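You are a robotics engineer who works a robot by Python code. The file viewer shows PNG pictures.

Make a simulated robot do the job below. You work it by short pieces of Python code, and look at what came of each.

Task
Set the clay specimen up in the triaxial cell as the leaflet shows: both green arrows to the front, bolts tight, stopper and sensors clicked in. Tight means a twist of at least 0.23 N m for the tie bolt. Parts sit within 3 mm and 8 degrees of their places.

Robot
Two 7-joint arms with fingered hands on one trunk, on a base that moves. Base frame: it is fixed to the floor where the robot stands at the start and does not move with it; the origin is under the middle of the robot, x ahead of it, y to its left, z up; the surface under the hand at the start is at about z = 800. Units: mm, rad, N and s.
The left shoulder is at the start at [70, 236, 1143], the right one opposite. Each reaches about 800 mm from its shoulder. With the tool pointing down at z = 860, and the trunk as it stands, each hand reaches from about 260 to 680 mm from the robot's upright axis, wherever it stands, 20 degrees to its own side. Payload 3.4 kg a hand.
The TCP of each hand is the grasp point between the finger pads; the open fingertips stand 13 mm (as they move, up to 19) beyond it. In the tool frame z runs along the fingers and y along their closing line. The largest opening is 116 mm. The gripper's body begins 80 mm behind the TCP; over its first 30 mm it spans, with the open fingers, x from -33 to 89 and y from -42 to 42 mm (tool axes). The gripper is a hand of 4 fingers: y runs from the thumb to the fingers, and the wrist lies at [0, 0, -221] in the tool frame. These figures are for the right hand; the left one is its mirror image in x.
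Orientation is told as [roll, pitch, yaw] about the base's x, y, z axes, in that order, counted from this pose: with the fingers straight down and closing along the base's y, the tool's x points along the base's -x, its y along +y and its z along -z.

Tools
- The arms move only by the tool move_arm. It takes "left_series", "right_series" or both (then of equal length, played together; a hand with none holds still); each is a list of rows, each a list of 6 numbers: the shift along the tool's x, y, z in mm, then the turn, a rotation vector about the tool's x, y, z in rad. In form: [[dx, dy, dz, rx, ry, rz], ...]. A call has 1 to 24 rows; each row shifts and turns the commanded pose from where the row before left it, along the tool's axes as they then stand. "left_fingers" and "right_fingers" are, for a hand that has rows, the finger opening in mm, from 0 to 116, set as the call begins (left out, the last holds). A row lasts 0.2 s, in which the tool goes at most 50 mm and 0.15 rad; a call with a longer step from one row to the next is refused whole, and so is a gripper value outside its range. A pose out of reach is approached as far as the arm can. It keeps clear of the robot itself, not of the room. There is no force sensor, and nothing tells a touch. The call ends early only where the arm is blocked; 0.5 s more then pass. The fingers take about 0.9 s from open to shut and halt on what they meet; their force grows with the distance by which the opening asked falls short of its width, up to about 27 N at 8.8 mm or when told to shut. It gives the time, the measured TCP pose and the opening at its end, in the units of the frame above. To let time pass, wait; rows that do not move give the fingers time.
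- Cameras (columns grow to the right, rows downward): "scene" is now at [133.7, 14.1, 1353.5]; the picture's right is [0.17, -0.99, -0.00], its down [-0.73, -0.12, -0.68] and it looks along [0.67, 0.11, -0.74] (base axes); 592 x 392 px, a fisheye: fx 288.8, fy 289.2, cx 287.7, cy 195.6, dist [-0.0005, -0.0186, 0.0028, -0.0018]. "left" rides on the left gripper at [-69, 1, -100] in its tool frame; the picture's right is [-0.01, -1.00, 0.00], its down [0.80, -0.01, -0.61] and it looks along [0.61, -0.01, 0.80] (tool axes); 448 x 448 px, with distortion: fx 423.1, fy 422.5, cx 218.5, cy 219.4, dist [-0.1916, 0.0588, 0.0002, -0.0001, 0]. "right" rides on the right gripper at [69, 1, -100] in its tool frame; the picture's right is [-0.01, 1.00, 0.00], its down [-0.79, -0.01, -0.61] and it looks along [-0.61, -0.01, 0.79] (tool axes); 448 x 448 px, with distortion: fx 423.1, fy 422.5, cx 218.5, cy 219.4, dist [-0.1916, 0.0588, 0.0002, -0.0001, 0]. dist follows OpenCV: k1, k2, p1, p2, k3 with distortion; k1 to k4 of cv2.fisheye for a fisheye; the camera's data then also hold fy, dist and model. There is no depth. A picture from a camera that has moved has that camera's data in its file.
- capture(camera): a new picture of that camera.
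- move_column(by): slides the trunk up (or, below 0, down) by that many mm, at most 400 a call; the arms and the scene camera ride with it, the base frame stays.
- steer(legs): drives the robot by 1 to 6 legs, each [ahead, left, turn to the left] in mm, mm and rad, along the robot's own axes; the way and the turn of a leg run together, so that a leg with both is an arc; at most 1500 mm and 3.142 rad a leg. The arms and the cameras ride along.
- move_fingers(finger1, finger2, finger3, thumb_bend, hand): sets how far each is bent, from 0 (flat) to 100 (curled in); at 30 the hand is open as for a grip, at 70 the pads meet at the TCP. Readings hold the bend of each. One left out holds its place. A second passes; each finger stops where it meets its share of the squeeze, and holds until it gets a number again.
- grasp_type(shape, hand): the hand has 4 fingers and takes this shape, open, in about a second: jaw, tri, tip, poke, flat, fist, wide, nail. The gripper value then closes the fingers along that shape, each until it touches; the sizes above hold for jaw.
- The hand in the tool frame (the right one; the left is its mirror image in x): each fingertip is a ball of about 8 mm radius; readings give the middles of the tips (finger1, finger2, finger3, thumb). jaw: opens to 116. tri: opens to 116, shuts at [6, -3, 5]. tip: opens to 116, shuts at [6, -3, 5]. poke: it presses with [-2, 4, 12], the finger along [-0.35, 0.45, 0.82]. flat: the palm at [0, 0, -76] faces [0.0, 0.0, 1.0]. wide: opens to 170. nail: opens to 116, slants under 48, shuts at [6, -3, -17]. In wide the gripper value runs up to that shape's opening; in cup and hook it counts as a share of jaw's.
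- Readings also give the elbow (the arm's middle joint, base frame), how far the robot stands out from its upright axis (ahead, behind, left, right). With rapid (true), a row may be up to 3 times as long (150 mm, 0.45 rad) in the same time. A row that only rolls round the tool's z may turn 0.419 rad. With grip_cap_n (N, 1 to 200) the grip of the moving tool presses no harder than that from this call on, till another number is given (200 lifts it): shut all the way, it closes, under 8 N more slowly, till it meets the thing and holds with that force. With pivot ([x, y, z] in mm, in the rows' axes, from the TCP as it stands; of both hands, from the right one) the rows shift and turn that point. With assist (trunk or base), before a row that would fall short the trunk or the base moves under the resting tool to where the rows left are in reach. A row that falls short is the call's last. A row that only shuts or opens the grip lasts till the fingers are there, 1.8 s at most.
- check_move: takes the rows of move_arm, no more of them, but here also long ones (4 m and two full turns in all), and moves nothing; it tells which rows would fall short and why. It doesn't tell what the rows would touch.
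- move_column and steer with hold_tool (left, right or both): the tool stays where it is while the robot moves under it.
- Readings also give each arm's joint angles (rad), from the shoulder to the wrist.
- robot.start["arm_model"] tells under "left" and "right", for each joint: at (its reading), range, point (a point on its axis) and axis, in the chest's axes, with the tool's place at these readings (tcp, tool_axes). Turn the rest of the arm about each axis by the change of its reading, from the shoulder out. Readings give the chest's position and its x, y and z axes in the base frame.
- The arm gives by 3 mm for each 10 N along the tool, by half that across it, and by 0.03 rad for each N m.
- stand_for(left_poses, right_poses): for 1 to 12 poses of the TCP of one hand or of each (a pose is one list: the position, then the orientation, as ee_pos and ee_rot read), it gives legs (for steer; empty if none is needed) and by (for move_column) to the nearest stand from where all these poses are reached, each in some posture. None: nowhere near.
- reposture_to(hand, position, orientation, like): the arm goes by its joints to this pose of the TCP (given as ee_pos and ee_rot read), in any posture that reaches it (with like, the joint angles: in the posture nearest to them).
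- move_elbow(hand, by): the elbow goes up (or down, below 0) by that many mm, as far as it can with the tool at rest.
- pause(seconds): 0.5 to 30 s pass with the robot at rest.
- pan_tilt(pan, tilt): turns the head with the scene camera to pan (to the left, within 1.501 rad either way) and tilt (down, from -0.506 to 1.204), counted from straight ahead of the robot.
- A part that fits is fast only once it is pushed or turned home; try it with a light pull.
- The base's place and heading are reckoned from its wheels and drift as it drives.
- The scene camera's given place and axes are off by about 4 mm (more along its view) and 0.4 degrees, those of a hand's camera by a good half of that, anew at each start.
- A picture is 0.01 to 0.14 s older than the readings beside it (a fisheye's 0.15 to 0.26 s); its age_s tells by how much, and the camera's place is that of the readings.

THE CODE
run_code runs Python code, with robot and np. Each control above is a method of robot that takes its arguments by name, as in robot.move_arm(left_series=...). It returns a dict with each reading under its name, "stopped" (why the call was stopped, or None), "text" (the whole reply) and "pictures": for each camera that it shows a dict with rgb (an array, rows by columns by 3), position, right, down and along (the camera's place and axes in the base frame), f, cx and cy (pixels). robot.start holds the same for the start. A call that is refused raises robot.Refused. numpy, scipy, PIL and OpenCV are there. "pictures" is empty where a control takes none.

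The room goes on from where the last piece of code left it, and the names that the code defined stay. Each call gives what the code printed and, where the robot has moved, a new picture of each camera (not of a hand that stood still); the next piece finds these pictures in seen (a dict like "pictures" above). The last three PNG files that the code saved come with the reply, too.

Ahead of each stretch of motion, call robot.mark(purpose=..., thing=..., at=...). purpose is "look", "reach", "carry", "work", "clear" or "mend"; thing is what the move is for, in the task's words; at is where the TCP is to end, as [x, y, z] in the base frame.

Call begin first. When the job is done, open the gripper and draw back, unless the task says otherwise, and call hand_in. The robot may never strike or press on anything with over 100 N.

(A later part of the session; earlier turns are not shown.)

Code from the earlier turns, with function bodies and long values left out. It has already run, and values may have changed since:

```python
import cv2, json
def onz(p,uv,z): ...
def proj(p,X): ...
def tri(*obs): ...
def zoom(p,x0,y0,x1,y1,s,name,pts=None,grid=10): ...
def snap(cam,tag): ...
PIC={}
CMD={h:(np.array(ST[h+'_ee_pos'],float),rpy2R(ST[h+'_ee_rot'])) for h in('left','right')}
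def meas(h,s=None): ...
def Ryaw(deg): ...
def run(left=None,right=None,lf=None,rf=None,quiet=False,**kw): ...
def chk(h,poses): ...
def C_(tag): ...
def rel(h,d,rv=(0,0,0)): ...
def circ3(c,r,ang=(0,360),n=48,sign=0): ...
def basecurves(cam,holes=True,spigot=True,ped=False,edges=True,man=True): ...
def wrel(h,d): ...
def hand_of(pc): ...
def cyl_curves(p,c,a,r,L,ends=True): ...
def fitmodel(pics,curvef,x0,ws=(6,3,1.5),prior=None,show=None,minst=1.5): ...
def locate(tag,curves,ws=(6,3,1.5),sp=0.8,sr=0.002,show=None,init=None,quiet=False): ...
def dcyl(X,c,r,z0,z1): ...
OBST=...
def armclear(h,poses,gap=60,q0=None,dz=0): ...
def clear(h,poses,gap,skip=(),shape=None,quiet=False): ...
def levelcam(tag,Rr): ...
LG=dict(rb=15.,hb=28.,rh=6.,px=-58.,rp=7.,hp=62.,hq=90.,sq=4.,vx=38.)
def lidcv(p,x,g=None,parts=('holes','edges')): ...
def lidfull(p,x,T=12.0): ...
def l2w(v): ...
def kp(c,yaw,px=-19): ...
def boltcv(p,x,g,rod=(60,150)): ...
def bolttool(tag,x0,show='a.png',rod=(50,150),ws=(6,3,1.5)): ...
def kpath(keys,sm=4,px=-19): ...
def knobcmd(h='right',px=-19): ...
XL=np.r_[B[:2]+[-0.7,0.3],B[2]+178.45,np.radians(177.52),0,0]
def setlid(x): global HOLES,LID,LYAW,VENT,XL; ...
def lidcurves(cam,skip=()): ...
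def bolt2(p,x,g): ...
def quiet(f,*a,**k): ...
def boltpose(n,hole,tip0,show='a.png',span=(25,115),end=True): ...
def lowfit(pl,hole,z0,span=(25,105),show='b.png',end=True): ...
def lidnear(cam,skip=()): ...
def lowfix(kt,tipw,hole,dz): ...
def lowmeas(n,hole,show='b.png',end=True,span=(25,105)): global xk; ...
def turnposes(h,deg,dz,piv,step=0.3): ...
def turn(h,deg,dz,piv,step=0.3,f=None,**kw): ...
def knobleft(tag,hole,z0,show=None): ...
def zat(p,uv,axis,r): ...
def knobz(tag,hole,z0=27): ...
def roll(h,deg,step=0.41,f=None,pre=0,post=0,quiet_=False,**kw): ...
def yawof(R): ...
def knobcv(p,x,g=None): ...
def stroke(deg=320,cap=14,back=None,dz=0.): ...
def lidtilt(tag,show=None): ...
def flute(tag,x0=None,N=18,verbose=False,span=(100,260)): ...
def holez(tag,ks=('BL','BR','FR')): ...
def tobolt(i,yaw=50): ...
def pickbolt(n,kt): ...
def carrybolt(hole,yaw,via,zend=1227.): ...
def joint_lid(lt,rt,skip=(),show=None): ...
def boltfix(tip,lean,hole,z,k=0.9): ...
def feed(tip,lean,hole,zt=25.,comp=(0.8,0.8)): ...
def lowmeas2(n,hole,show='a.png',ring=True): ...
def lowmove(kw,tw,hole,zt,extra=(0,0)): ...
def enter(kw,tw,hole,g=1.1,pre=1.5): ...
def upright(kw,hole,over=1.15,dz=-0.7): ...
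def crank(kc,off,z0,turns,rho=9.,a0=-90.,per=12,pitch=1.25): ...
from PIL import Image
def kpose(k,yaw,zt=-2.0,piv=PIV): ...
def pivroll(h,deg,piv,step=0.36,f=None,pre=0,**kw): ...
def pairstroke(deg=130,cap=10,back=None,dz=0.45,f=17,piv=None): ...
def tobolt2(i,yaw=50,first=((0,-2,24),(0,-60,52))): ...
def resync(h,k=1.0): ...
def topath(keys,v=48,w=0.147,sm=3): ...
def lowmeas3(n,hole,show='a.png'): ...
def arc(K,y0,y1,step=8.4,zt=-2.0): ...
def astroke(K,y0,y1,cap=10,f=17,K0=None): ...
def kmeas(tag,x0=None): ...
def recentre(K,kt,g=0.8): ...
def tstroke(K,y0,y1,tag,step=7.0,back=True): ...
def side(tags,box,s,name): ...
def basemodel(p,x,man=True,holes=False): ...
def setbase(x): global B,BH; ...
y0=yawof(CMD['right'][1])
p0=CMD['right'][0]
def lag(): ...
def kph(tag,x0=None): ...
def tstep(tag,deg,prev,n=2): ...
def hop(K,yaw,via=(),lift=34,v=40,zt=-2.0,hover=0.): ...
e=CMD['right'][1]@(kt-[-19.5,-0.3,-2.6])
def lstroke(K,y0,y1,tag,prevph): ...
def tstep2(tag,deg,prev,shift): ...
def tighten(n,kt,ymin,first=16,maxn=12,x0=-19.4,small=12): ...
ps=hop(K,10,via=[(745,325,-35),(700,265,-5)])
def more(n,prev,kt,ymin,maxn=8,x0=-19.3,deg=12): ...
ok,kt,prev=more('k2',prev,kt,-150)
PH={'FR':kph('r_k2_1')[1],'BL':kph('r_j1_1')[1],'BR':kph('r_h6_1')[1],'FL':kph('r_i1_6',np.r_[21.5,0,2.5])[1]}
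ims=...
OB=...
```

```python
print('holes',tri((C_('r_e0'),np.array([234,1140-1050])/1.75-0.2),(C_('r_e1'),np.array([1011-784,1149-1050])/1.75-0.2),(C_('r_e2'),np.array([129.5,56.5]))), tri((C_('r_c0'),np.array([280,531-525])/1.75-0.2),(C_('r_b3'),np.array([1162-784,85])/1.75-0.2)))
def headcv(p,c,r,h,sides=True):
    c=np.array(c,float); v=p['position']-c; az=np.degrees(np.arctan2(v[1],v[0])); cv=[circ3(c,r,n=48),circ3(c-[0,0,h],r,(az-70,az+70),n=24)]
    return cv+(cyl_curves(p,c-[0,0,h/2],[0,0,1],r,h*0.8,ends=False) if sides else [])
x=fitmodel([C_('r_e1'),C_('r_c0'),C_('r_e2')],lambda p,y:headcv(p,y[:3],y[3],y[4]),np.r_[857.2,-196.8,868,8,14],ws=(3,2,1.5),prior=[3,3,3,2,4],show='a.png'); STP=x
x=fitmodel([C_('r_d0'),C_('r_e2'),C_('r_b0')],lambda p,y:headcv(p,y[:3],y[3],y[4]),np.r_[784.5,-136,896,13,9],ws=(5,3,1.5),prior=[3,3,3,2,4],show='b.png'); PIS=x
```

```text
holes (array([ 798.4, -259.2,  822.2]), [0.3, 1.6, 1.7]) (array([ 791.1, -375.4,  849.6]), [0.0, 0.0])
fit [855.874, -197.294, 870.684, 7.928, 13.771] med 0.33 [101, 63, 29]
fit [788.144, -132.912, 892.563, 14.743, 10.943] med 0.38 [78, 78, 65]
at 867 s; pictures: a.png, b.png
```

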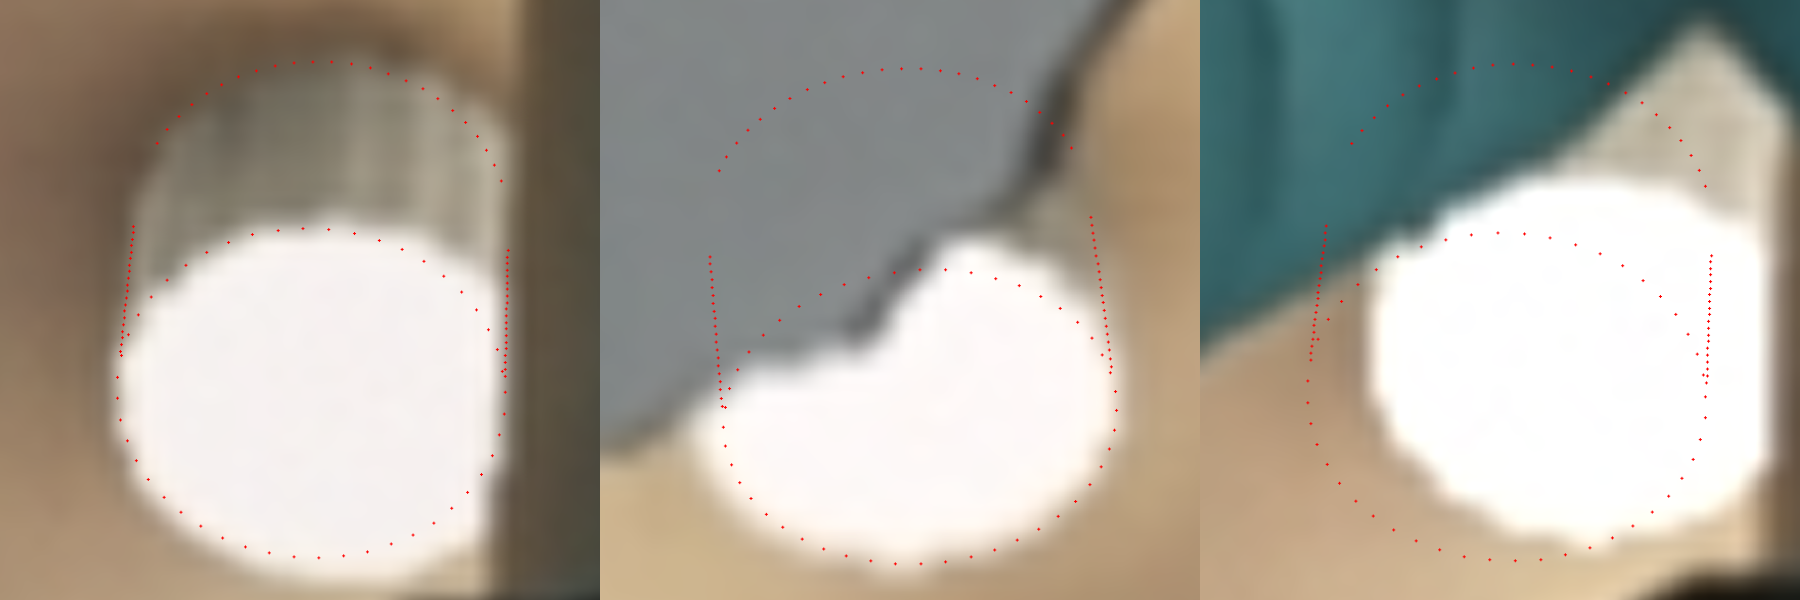

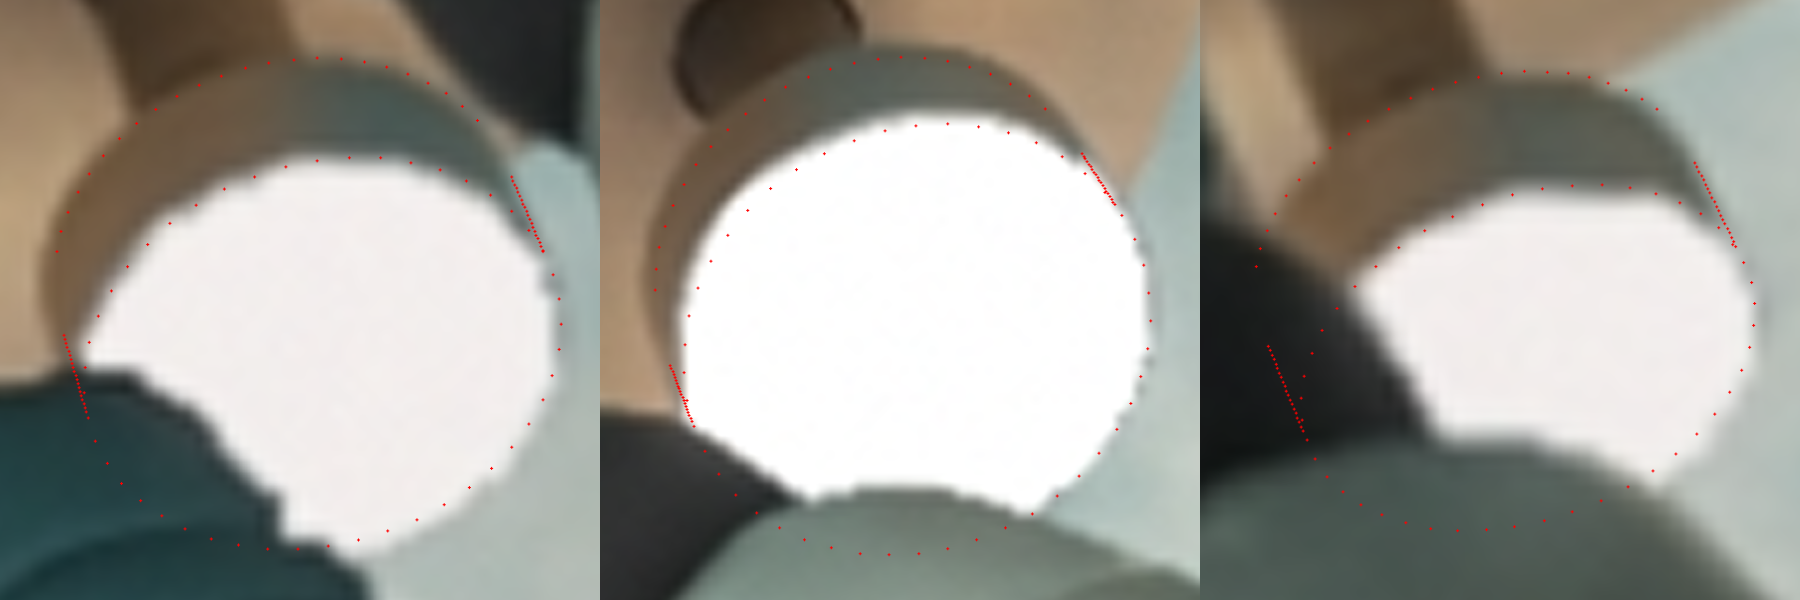

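```python
SENS={'red':np.array([860.5,-254.5,896.5]),'yellow':np.array([861.5,-314.5,896.5]),'blue':np.array([863,-374.5,896.5])}
for k in SENS: OBST[k]=(SENS[k][:2],10.5,850,898)
OBST['piston']=((787.5,-134),15.5,850,895); OBST['rack2']=((826,-300),110,800,852)
ST_=np.array([857.5,-196.5,866.5])
for y in (0,-15,-25,-35,-45,-60): print(y,{k:v[0] for k,v in clear('right',[kpose(ST_,y,zt=0.5)],30,quiet=True).items() if v[0]<40})
p0=CMD['right'][0]; y0=yawof(CMD['right'][1]); e=kpose(ST_,-40,zt=32)[0]
ps=[CMD['right']]+topath([(p0,y0),(p0+[0,0,26],y0),(p0+[20,-60,36],y0-2),(e+[-60,110,120],-38),(e+[-5,10,40],-40),(e,-40)],v=46)
print(len(ps),[np.round(a[0]).tolist() for a in ps]); clear('right',ps,38); armclear('right',ps,38); chk('right',ps+[kpose(ST_,-40,zt=0.5)])
```

```text
Traceback (most recent call last):
  File "code285", line 5, in <module>
    for y in (0,-15,-25,-35,-45,-60): print(y,{k:v[0] for k,v in clear('right',[kpose(ST_,y,zt=0.5)],30,quiet=True).items() if v[0]<40})
                                                                 ~~~~~^^^^^^^^^^^^^^^^^^^^^^^^^^^^^^^^^^^^^^^^^^^^^
  File "code89", line 23, in clear
    d=[((dbox if k in BOX else dcyl)(p+Pn@R.T,*o)-rad).min() for p,R in poses]; out[k]=(round(float(min(d))),int(np.argmin(d)))
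        ~~~~~~~~~~~~~~~~~~~~~~~~~~~~^^^^^^^^^^^^^
TypeError: dbox() takes 3 positional arguments but 5 were given
at 867 s; pictures: none, as the robot has not moved
```

```python
for k in SENS: OBST['s_'+k]=OBST.pop(k)
for y in (0,-15,-25,-35,-45,-60): print(y,{k:v[0] for k,v in clear('right',[kpose(ST_,y,zt=0.5)],30,quiet=True).items() if v[0]<40})
p0=CMD['right'][0]; y0=yawof(CMD['right'][1]); e=kpose(ST_,-40,zt=32)[0]
ps=[CMD['right']]+topath([(p0,y0),(p0+[0,0,26],y0),(p0+[20,-60,36],y0-2),(e+[-60,110,120],-38),(e+[-5,10,40],-40),(e,-40)],v=46)
print(len(ps),[np.round(a[0]).tolist() for a in ps]); clear('right',ps,38); armclear('right',ps,38); chk('right',ps+[kpose(ST_,-40,zt=0.5)])
```

```text
0 {'rack': 2, 'piston': 11, 'rack2': 2, 's_red': -5}
-15 {'rack': 2, 'piston': 21, 'rack2': 2, 's_red': 1}
-25 {'rack': 2, 'piston': 28, 'rack2': 2, 's_red': 8}
-35 {'rack': 2, 'piston': 32, 'rack2': 2, 's_red': 16}
-45 {'rack': 2, 'piston': 34, 'rack2': 2, 's_red': 24}
-60 {'rack': 2, 'piston': 27, 'rack2': 2, 's_red': 33}
14 [[670.0, 237.0, 1027.0], [672.0, 231.0, 1051.0], [685.0, 189.0, 1061.0], [701.0, 147.0, 1058.0], [717.0, 104.0, 1051.0], [732.0, 62.0, 1043.0], [748.0, 20.0, 1035.0], [764.0, -22.0, 1028.0], [779.0, -64.0, 1020.0], [797.0, -100.0, 998.0], [815.0, -132.0, 972.0], [833.0, -165.0, 945.0], [841.0, -180.0, 914.0], [843.0, -184.0, 898.0]]
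clearance {'bush': (21, 0), 'tube': (21, 0), 'rack': (33, 13), 'kFL': (39, 0), 'kFR': (3, 0), 'piston': (36, 12), 'rack2': (33, 13), 's_red': (22, 13), 'lid': (9, 0)}
right leaflet clearance (112, 'hand', 2) max ik err 0.0 end q [1.34, 1.02, -1.82, 1.42, 1.51, -1.11, -0.45] elbow [ 584. -268. 1256.]
check: every row is in reach
right fingertips at the last pose, as now bent (base frame): [[831.0, -169.0, 862.0], [871.0, -181.0, 862.0], [846.0, -211.0, 862.0], [826.0, -176.0, 863.0]]
at 870 s; pictures: scene
```

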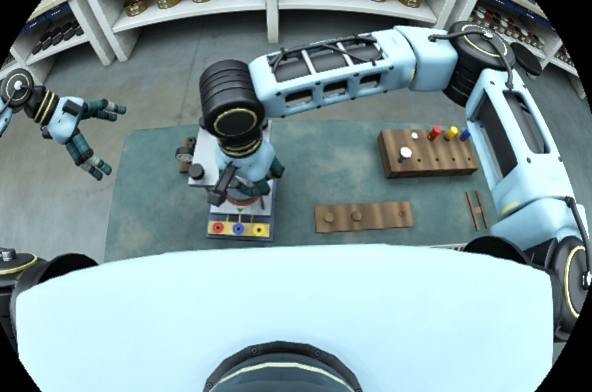

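```python
robot.mark(purpose='reach',thing='stopper',at=[float(v) for v in kpose(ST_,-40,zt=0.5)[0]])
run(right=ps,rf=38); snap('right','r_m0'); snap('left','l_m0')
x=fitmodel([C_('r_m0')],lambda p,y:headcv(p,y[:3],y[3],y[4]),np.r_[ST_,8.2,14],ws=(10,6,3,1.5),prior=[5,5,1.5,1,3],show='a.png')
```

```text
right t 875.3 pos [ 843.5 -183.8  896.9] rpy [0.001, 0.002, -0.699] off [ 0.5  0.1 -1.6] [0.002, 0.001, -0.001] gap 36.8 
   q [1.33, 1.033, -1.805, 1.433, 1.504, -1.117, -0.452] elbow [582.6, -272.0, 1253.1] chest [360.9, 188.1, 1300.0] 
   tips [[19.1, 26.8, 5.0], [-18.1, 27.1, 4.4], [-18.5, -28.3, 5.1], [19.3, -27.5, 5.3]] [57.0, 57.0, 57.0, 57.0] 
fit [856.581, -193.984, 866.431, 8.692, 13.45] med 0.20 [103]
at 875 s; pictures: scene, right, a.png
```

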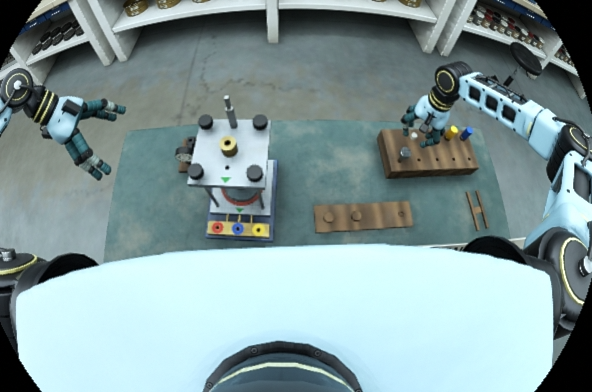

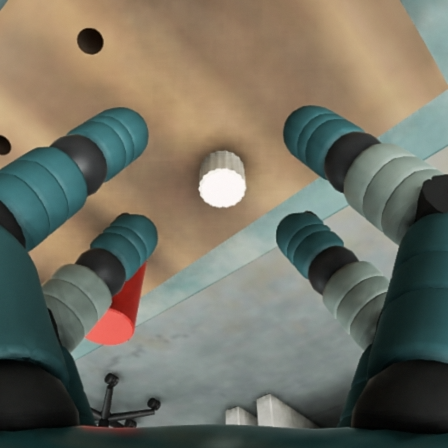

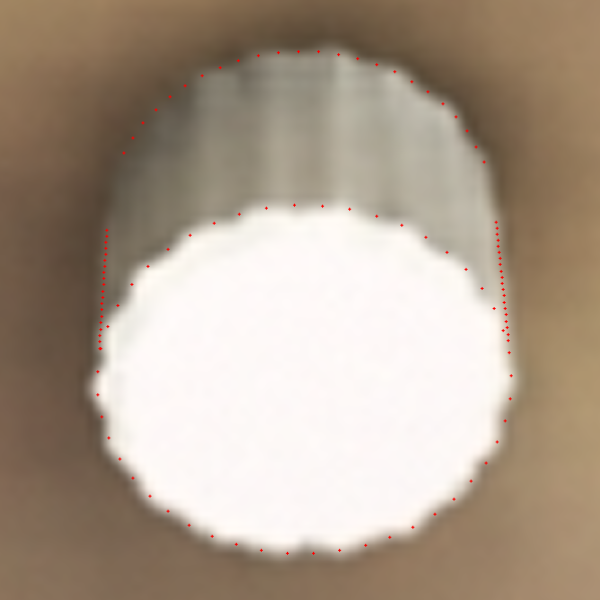

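```python
def holefit(tag,uv,z=850.5,r=4.6):
    p=C_(tag); c=np.array(onz(p,np.array([uv],float),z)).reshape(-1); y=quiet(fitmodel,[p],lambda p,y:[circ3(np.r_[y[:2],z],y[2],n=32,sign=1)],np.r_[c[:2],r],ws=(3,2,1.5)); return proj(p,np.r_[y[:2],z]).reshape(-1),y
obs=[]
for t,uv in (('r_m0',(90,40)),):
    u,y=holefit(t,uv); print(t,y); 
for t,uv in (('r_e0',(133.5,51.3)),('r_e1',(129.5,56.5)),('r_e2',(129.5,56.5)),('r_e0',(48,36)),('r_c0',(160,4)),('r_b3',(216,48.5)),('r_d0',(160,3))):
    u,y=holefit(t,uv); print(t,y)
print(proj(C_('r_m0'),np.array([[790.5,-257,850.5],[789,-197,850.5]])))
def topuv(tag,c):
    p=C_(tag); y=quiet(fitmodel,[p],lambda p,y:[circ3(np.r_[y[:2],c[2]],y[2],n=48,sign=-1)],np.r_[c[:2],8.6],ws=(4,2.5,1.5),prior=[5,5,.3]); return proj(p,np.r_[y[:2],c[2]]).reshape(-1),y
O=[]
for t in ('r_m0','r_e1','r_e2','r_e0'):
    u,y=topuv(t,np.r_[857.5,-195.5,866.5]); print(t,u,y); O.append((C_(t),u))
print(tri(*O[:2]),tri(O[0],O[2]),tri(O[0],(C_('r_c0'),np.array([251.4,233.7])-.2)))
```

```text
r_m0 [ 788.  -195.7    4.6]
r_e0 [ 789.7 -256.4    4.6]
r_e1 [ 790.6 -256.8    4.6]
r_e2 [ 788.  -254.8    4.6]
r_e0 [ 790.7 -316.3    4.6]
r_c0 [ 791.4 -375.3    4.6]
r_b3 [ 791.  -375.9    4.5]
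r_d0 [ 790.6 -316.4    4.6]
[[  0.  149.9]
 [ 89.4  45.3]]
r_m0 [221.8 188.1] [ 856.5 -194.     8.6]
r_e1 [198.2 177.8] [ 858.7 -196.     8.8]
r_e2 [198.2 178.1] [ 855.8 -194.     8.9]
r_e0 [197.  164.3] [ 857.7 -195.6    8.8]
(array([ 859.1, -195.6,  863.7]), [1.1, 1.1]) (array([ 856.4, -194. ,  866.1]), [0.3, 0.3]) (array([ 857.8, -194.7,  864.9]), [0.5, 0.5])
at 875 s; pictures: none, as the robot has not moved
```

```python
p,R=meas('right'); off=CMD['right'][0]-p; ST_=np.array([857.6,-194.7,865.])
t=kpose(ST_+off,-40,zt=1.2,piv=[-19.3,-0.3]); p0=CMD['right'][0]; d=t[0]-p0
run(right=[(p0+d*[1,1,s],t[1]) for s in (0.3,0.65,0.9,1)],rf=26)
def headtool(tag,x0,r,h,show='a.png',zp=1.0,ws=(6,3,1.5)):
    w=levelcam(tag,Ryaw(0)); x=fitmodel([w],lambda p,y:headcv(p,y,r,h),Ryaw(0)@np.array(x0,float),ws=ws,prior=[4,4,zp],show=show); kt=Ryaw(0).T@x; print('top in tool',kt.round(2).tolist()); return kt
snap('right','r_m1'); kt=headtool('r_m1',[-19.3,-0.3,1.2],8.65,13.5)
u,y=topuv('r_m1',ST_); print(y,tri(O[0],(C_('r_m1'),u)))
```

```text
right t 876.5 pos [ 843.5 -182.5  867.5] rpy [0.001, 0.002, -0.699] off [ 1.  -0.3 -0.3] [0.002, 0.001, -0.001] gap 25.1 
   q [1.306, 0.983, -1.864, 1.37, 1.522, -1.038, -0.457] elbow [591.8, -263.5, 1248.0] chest [361.3, 189.6, 1298.8] 
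   tips [[18.6, 20.6, 4.8], [-19.0, 19.7, 5.3], [-18.9, -20.2, 4.8], [18.5, -20.5, 3.1]] [61.0, 61.0, 61.0, 61.0] 
fit [18.668, 0.76, -0.512] med 0.30 [95]
top in tool [-18.67, 0.76, 0.51]
[ 856.  -195.4    8.7] (array([ 857.6, -195.8,  863.3]), [0.7, 0.7])
at 877 s; pictures: scene, right, a.png
```

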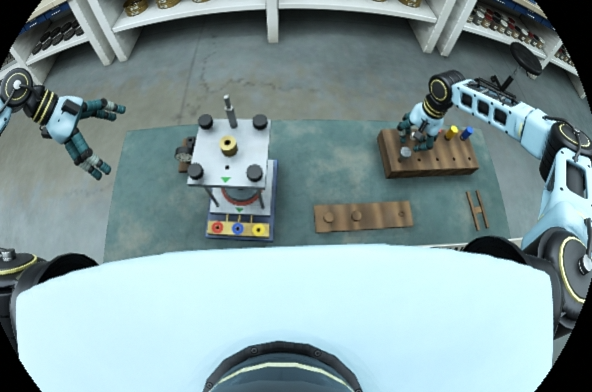

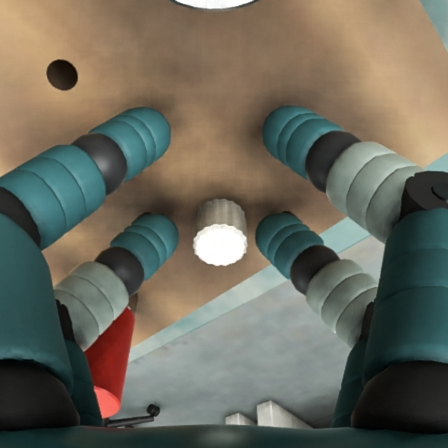

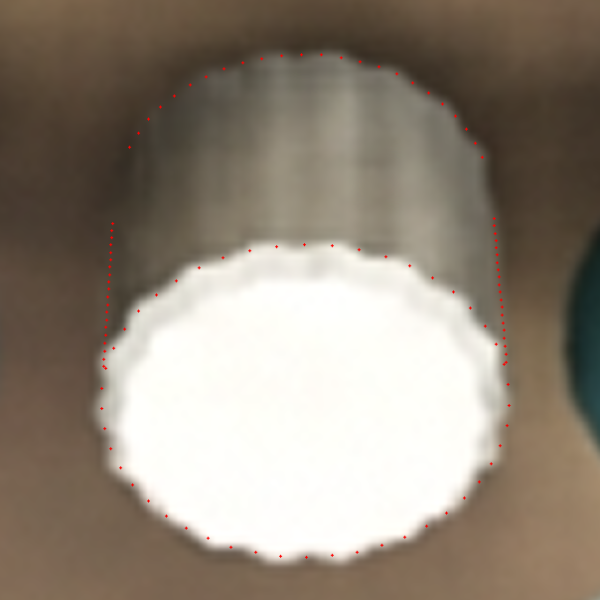

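```python
run(right=[rel('right',[0,1.1,1.6])]*2,quiet=True); run(right=[CMD['right']],rf=4,grip_cap_n=16)
snap('right','r_m2'); kt=headtool('r_m2',[-19.3,-0.3,0],8.65,13.5)
```

```text
right t 882.2 pos [ 843.6 -181.8  865.5] rpy [0.001, 0.002, -0.699] off [ 0.4 -0.4 -0.7] [0.002, 0.001, -0.001] gap 11.4 
   q [1.3, 0.976, -1.862, 1.361, 1.522, -1.035, -0.461] elbow [593.6, -263.5, 1245.8] chest [361.4, 189.6, 1298.8] 
   tips [[18.5, 3.8, 1.0], [-19.2, 13.9, 3.8], [-19.0, -13.3, 3.8], [19.5, -7.5, 0.9]] [73.0, 66.0, 67.0, 68.0] 
fit [18.464, 0.349, 1.31] med 0.33 [89]
top in tool [-18.46, 0.35, -1.31]
at 883 s; pictures: scene, right, a.png
```

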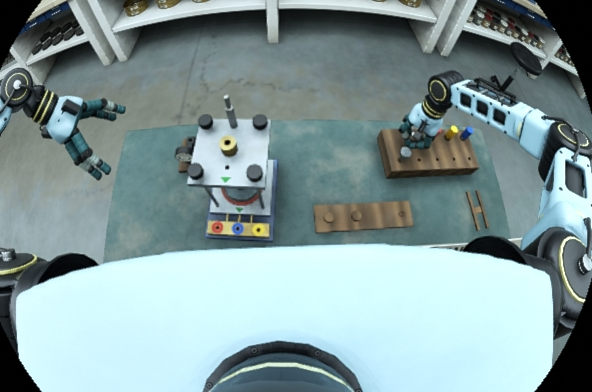

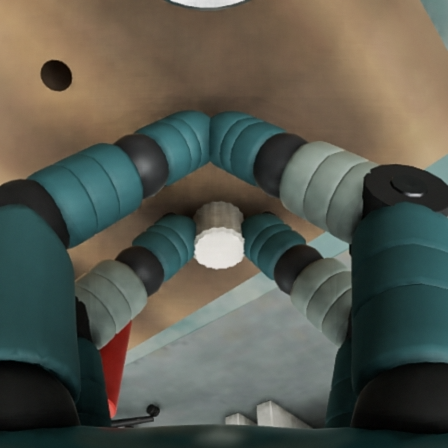

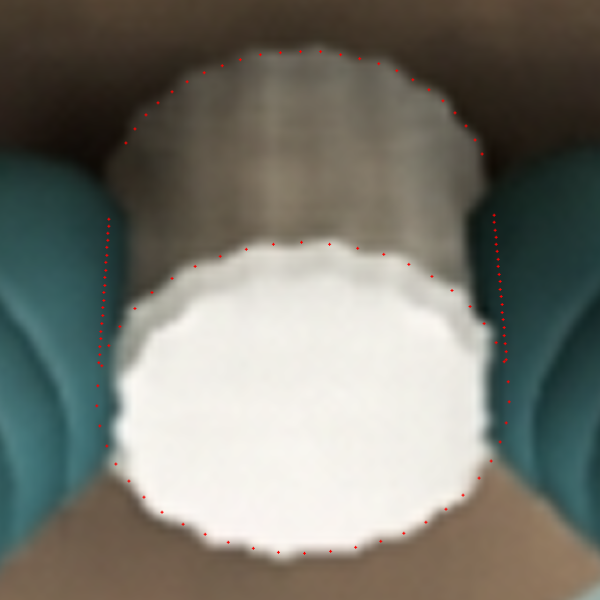

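```python
p0=CMD['right'][0]; lift=[wrel('right',[0,0,z]) for z in (4,12,24,42)]; keep=CMD['right']; CMD['right']=lift[-1]
e=kpose(VENT+[0,0,14.5+26],-6,zt=0)[0]
ps=topath([(p0+[0,0,42],-40),(p0+[-15,15,100],-38),(np.array([720,90,1075.]),-14),(e+[-4,-40,32],-7),(e+[0,-4,18],-6),(e,-6)],v=46); CMD['right']=keep; ps=lift+ps
print(len(ps)); clear('right',ps,14); armclear('right',ps,14); chk('right',ps)
rod=np.array([[a[0]+a[1]@[-19,0,z] for z in (15,32)] for a in ps[4:]]).reshape(-1,3); print({k:round(float(dcyl(rod,*OBST[k]).min())-9) for k in OBST})
robot.mark(purpose='carry',thing='stopper',at=[float(v) for v in e-[0,0,26]])
run(right=ps); snap('right','r_m3'); snap('left','l_m3'); kt=headtool('r_m3',[-18.5,0.3,-1.3],8.65,13.5)
zoom(PIC['l_m3'],120,200,260,340,6,'b.png',grid=0); zoom(PIC['r_m3'],160,120,280,290,6,'c.png',grid=0)
```

```text
18
clearance {'bush': (18, 17), 'tube': (39, 17), 'rack': (5, 0), 'kFL': (23, 17), 'kFR': (23, 17), 'piston': (32, 0), 'rack2': (5, 0), 's_red': (22, 0), 'lid': (27, 17)}
right leaflet clearance (120, 'upper arm', 0) max ik err 0.0 end q [1.6, -0.01, -1.69, 1.7, 1.58, -1.45, 0.23] elbow [ 699.  -17. 1304.]
check: every row is in reach
right fingertips at the last pose, as now bent (base frame): [[669.0, 290.0, 1045.0], [708.0, 296.0, 1042.0], [706.0, 269.0, 1042.0], [668.0, 279.0, 1045.0]]
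{'dial': 185, 'socket': 253, 'post': 80, 'bush': 13, 'tube': 12, 'table': 90, 'rack': 38, 'kFL': 34, 'kBR': 62, 'kFR': 9, 'kBL': 86, 'piston': 54, 'rack2': 39, 's_red': 48, 's_yellow': 108, 's_blue': 168}
right t 889.6 pos [ 687.7  284.  1045.7] rpy [0.002, 0.003, -0.104] off [-1.7 -1.   0. ] [0.002, 0.003, 0.001] gap 11.4 
   q [1.602, -0.005, -1.684, 1.721, 1.583, -1.45, 0.25] elbow [701.2, -20.3, 1301.8] chest [361.9, 190.5, 1297.3] 
   tips [[18.5, 3.8, 1.0], [-19.2, 13.9, 3.8], [-19.0, -13.3, 3.8], [19.5, -7.5, 0.9]] [73.0, 66.0, 67.0, 68.0] 
fit [18.073, 0.264, 2.156] med 0.28 [76]
top in tool [-18.07, 0.26, -2.16]
at 891 s; pictures: scene, right, a.png, b.png, c.png
```

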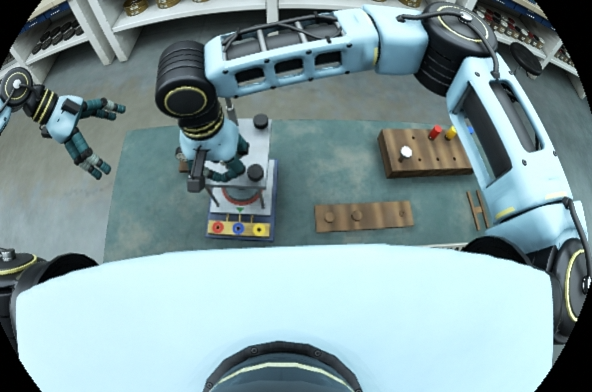

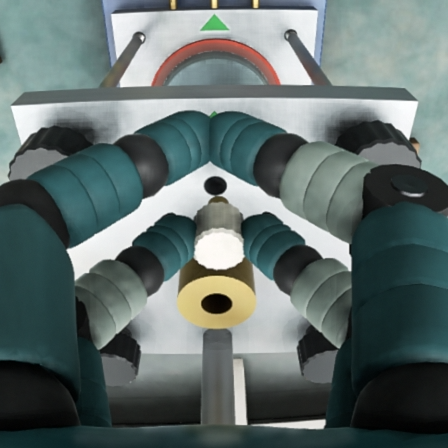

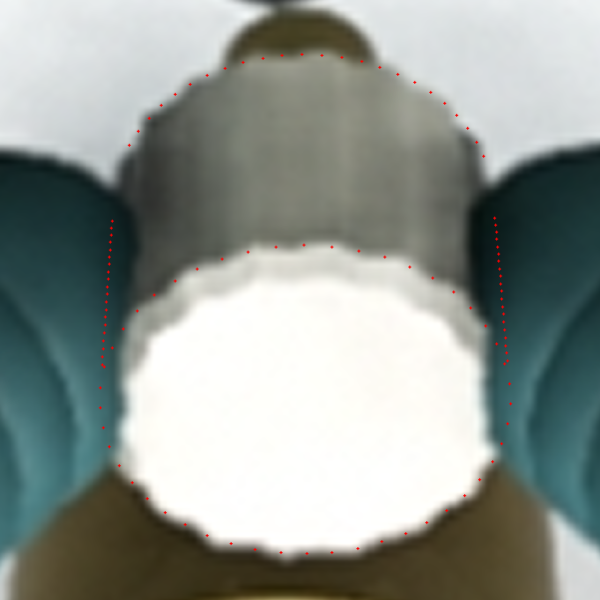

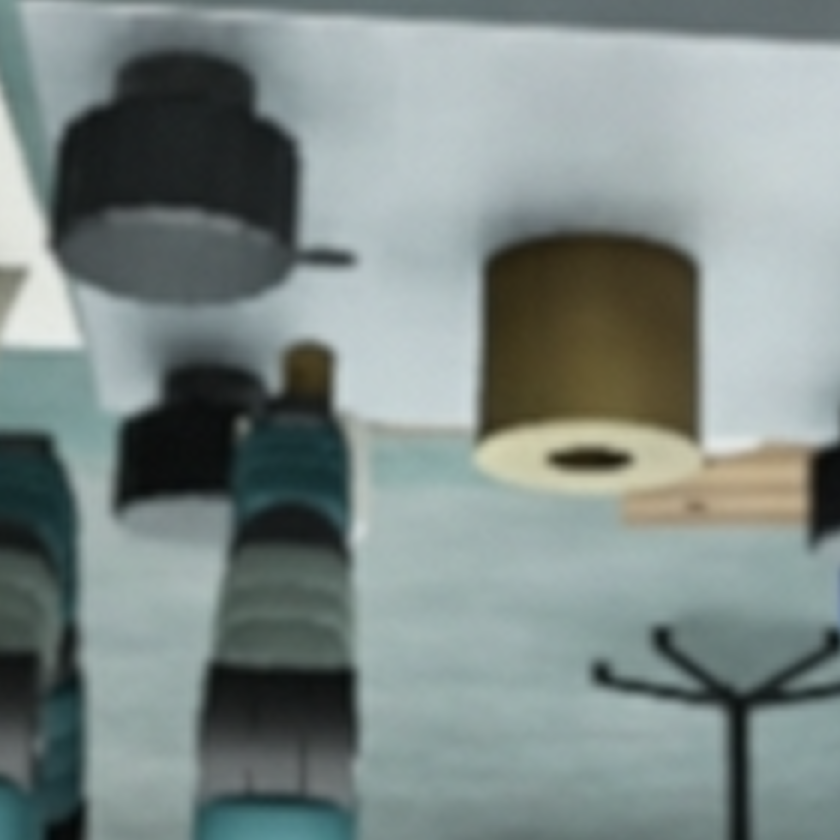

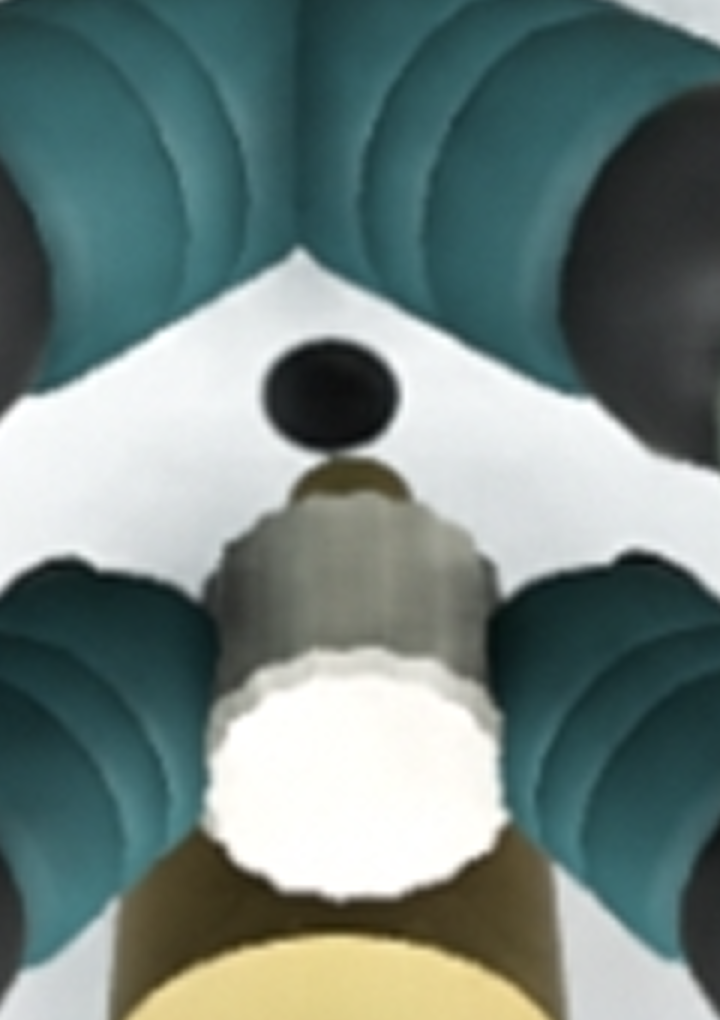

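```python
print(LG)
pl=locate('l_m3',basecurves(C_('l_m3')['position'],spigot=False,holes=False))
pr=locate('r_m3',basecurves(C_('r_m3')['position'],spigot=False,holes=False,man=False)[2:3]+[circ3(VENT,4.55,n=32,sign=1)]+lidcv({'position':C_('r_m3')['position']},XL,None,('bush','edges')),ws=(5,3,1.5),sp=1.5,show='a.png')
zoom(pl,120,190,260,300,8,'b.png',grid=0,pts=np.vstack([proj(pl,c[0]) for c in [circ3(VENT,4.55,n=24)]+lidcv(pl,XL,None,('bush','edges'))]))
```

```text
{'rb': np.float64(15.91271544973749), 'hb': np.float64(28.554506761963623), 'rh': np.float64(6.237100099633108), 'px': np.float64(-58.3825439548282), 'rp': np.float64(7.840066130374574), 'hp': 62.3, 'hq': 90.0, 'sq': 4.0, 'vx': np.float64(38.25504941541217), 'rv': np.float64(4.547385106378345)}
l_m3 located: pn [-0.11, -0.44, -0.29] [ 0.3 -0.1 -0.6] inliers 110 / 114 rms 0.19
r_m3 located: pn [-0.41, 2.54, -0.2] [-0.1 -2.2 -0.5] inliers 160 / 161 rms 0.18
at 891 s; pictures: a.png, b.png
```

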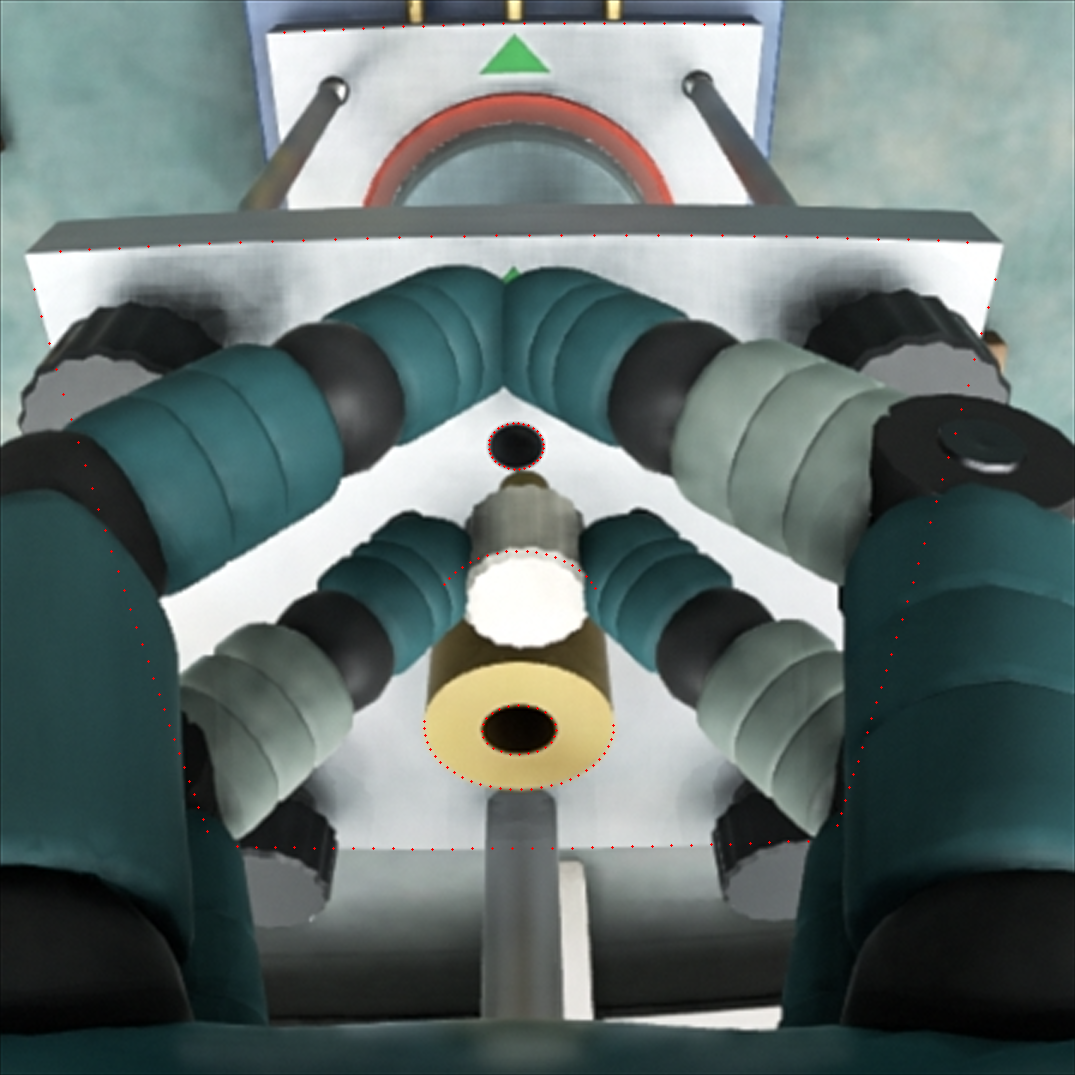

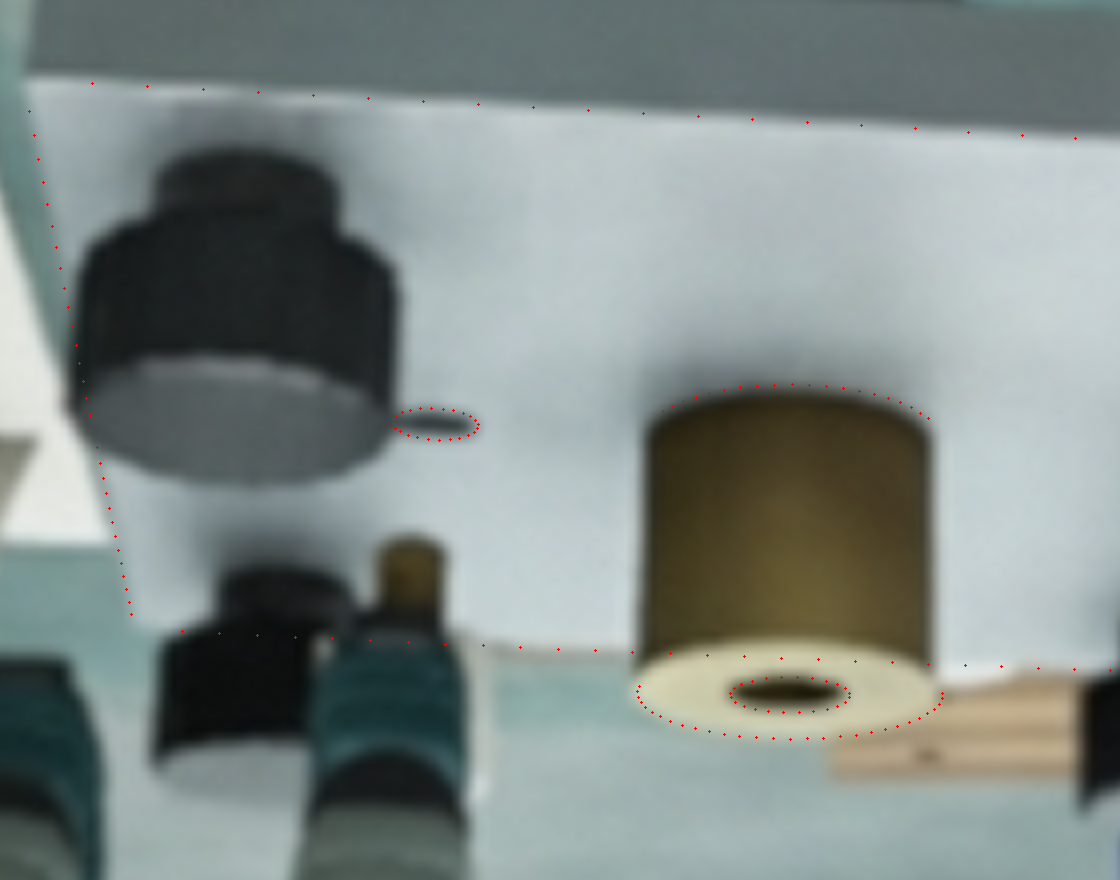

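```python
def lidloc(lt,rt,vent=True):
    cl=C_(lt)['position']; cr=C_(rt)['position']
    pl=quiet(locate,lt,lidcv({'position':cl},XL,None,('bush','edges'))+([circ3(VENT,4.4,(-100,60),n=16,sign=1)] if vent else []),ws=(3,2,1.5))
    pr=quiet(locate,rt,basecurves(cr,spigot=False,holes=False,man=False)[2:3]+([circ3(VENT,4.55,n=32,sign=1)] if vent else [])+lidcv({'position':cr},XL,None,('bush','edges')),ws=(5,3,1.5),sp=1.5)
    return pl,pr
def pegcv(p,c,r,L=7,half=62):
    c=np.array(c,float); v=p['position']-c; az=np.degrees(np.arctan2(v[1],v[0])); cv=[circ3(c,r,(az-half,az+half),n=30)]
    return cv+(cyl_curves(p,c+[0,0,1+L/2],[0,0,1],r,L,ends=False) if p['cam']=='left' else [])
pl,pr=lidloc('l_m3','r_m3')
g,_=tri((pl,np.array([120+412/8,190+545/8])-0.5),(pr,np.array([160+351/6,120+510/6])-0.5)); print(g-VENT,_)
y=fitmodel([pl,pr],lambda p,y:pegcv(p,y[:3],y[3]),np.r_[g,3.9],ws=(3,2,1.5),prior=[3,3,3,.5],show='a.png'); print('peg - vent',y[:3]-VENT,'r',y[3])
hp,hR=hand_of(pr); print('peg in tool',hR.T@(y[:3]-hp),'head top',kt,'hand',hp-meas('right')[0]); PEG=hR.T@(y[:3]-hp)
```

```text
[-1.3  1.5 14.7] [0.3, 0.3]
fit [706.966, 284.158, 1020.031, 3.597] med 0.11 [70, 23]
peg - vent [-1.5  1.5 14.8] r 3.5972833839723193
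peg in tool [-20.6   0.2  26.2] head top [-18.1   0.3  -2.2] hand [-1.2  2.1  0.5]
at 891 s; pictures: a.png
```

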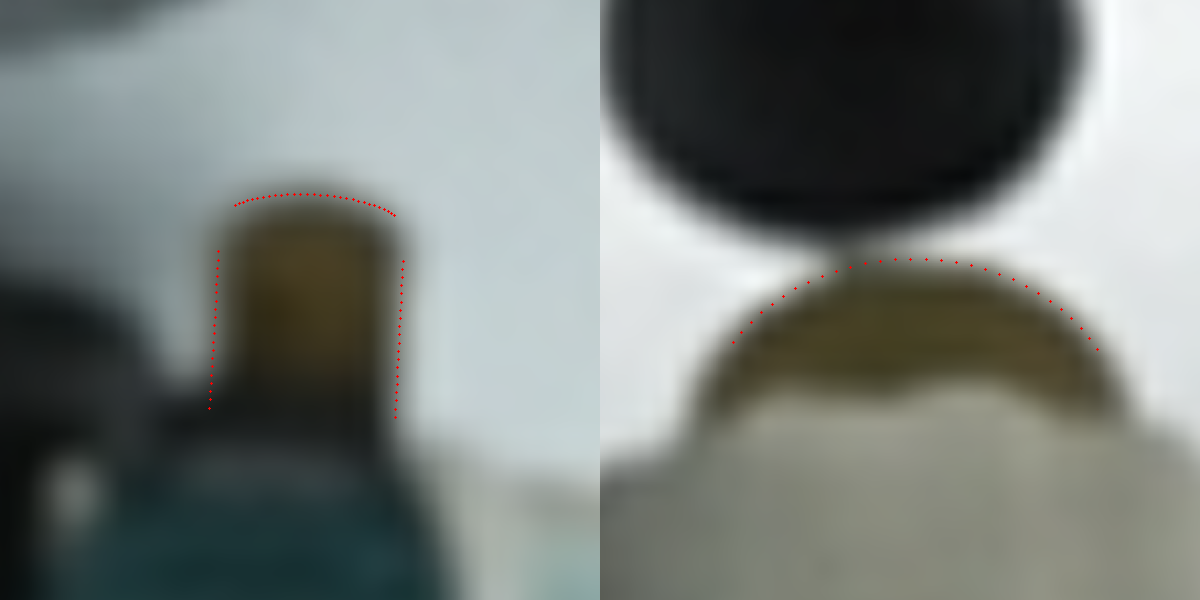

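```python
d=VENT+[0,0,2.5]-y[:3]; run(right=[wrel('right',d*[1,1,s]) for s in (0.35,0.8,1)],quiet=True)
snap('right','r_m4'); snap('left','l_m4'); pl,pr=lidloc('l_m4','r_m4',vent=False); hp,hR=hand_of(pr); g=hp+hR@PEG; print('by hand pose',g-VENT)
y=fitmodel([pl],lambda p,y:pegcv(p,y[:3],3.6),g,ws=(2,1.5),prior=[3,.01,3],show='a.png'); print('left',y-VENT)
zoom(pr,190,165,250,235,12,'b.png',grid=0,pts=np.vstack([proj(pr,circ3(VENT,4.55,n=24)[0]),proj(pr,circ3(g,3.6,n=24)[0])]))
```

```text
by hand pose [ 0.6 -0.7  3.4]
fit [709.359, 281.978, 1009.371] med 0.06 [53]
left [ 0.9 -0.7  4.2]
at 896 s; pictures: scene, right, a.png, b.png
```

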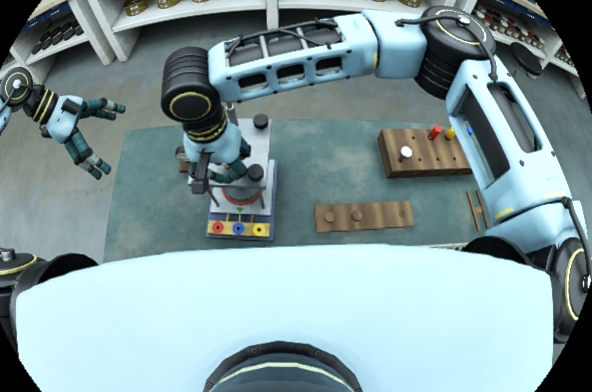

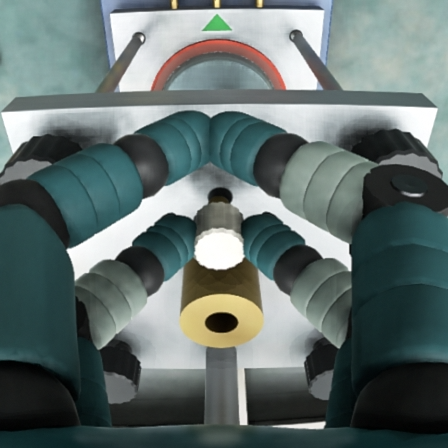

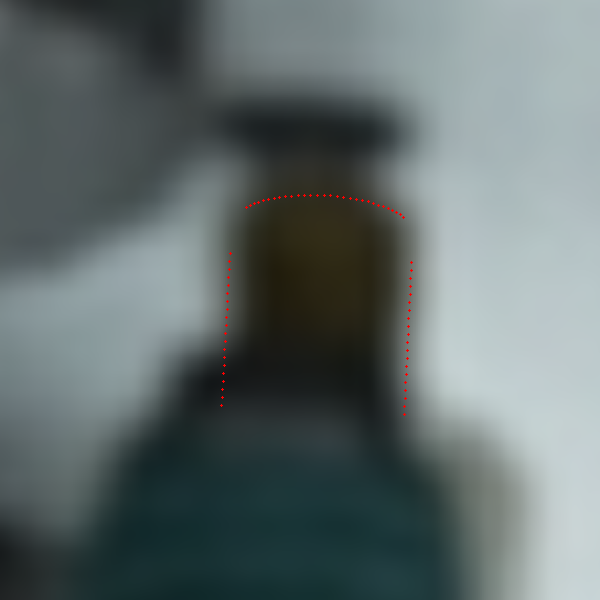

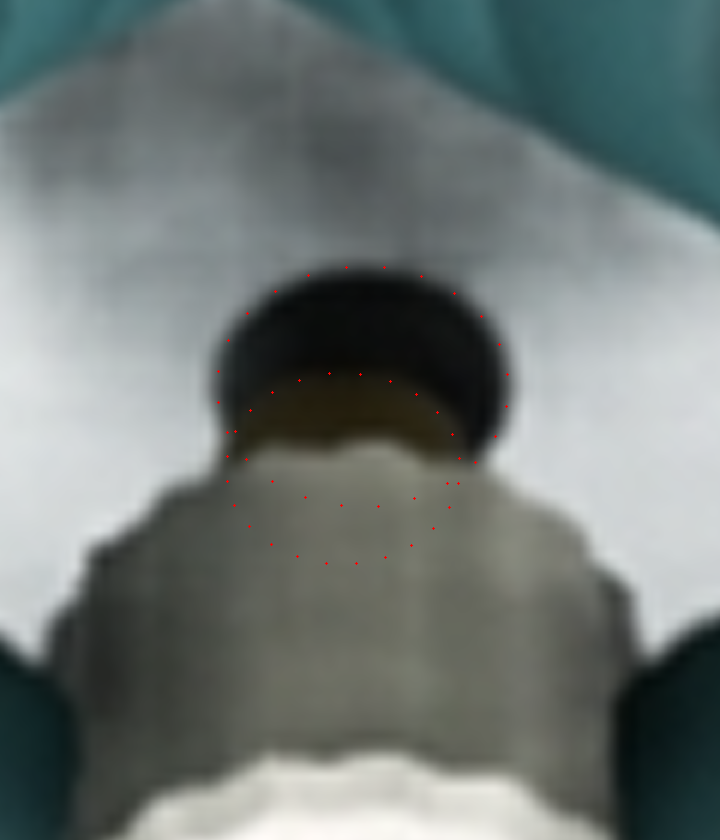

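```python
z0=meas('right')[0][2]; c=np.array([-0.55,0.55,0])
run(right=[wrel('right',c+[0,0,-z]) for z in (1,3.5,6.5,10,13.5,15.5)])
snap('right','r_m5'); snap('left','l_m5'); pl,pr=lidloc('l_m5','r_m5',vent=False); hp,hR=hand_of(pr); g=hp+hR@PEG; print('peg by hand pose',g-VENT,'hand went',z0-meas('right')[0][2])
kt=headtool('r_m5',[-18.1,0.3,-2.2],8.65,13.5); zoom(PIC['l_m5'],140,210,230,290,10,'b.png',grid=0); zoom(PIC['r_m5'],170,160,270,280,8,'c.png',grid=0)
```

```text
right t 899.7 pos [ 688.1  283.7 1021. ] rpy [0.006, -0.002, -0.105] off [-2.2 -0.4  3.2] [0.006, -0.003, -0.0] gap 11.5 
   q [1.559, -0.005, -1.73, 1.709, 1.532, -1.41, 0.246] elbow [702.3, -18.8, 1286.7] chest [360.1, 189.6, 1297.9] 
   tips [[18.5, 3.8, 1.0], [-19.2, 13.9, 3.8], [-19.0, -13.3, 3.8], [19.5, -7.5, 0.9]] [73.0, 66.0, 67.0, 68.0] 
peg by hand pose [  0.1   0.1 -10.5] hand went 12.299999999999955
fit [18.282, 0.253, 2.42] med 0.31 [69]
top in tool [-18.28, 0.25, -2.42]
at 901 s; pictures: scene, right, a.png, b.png, c.png
```

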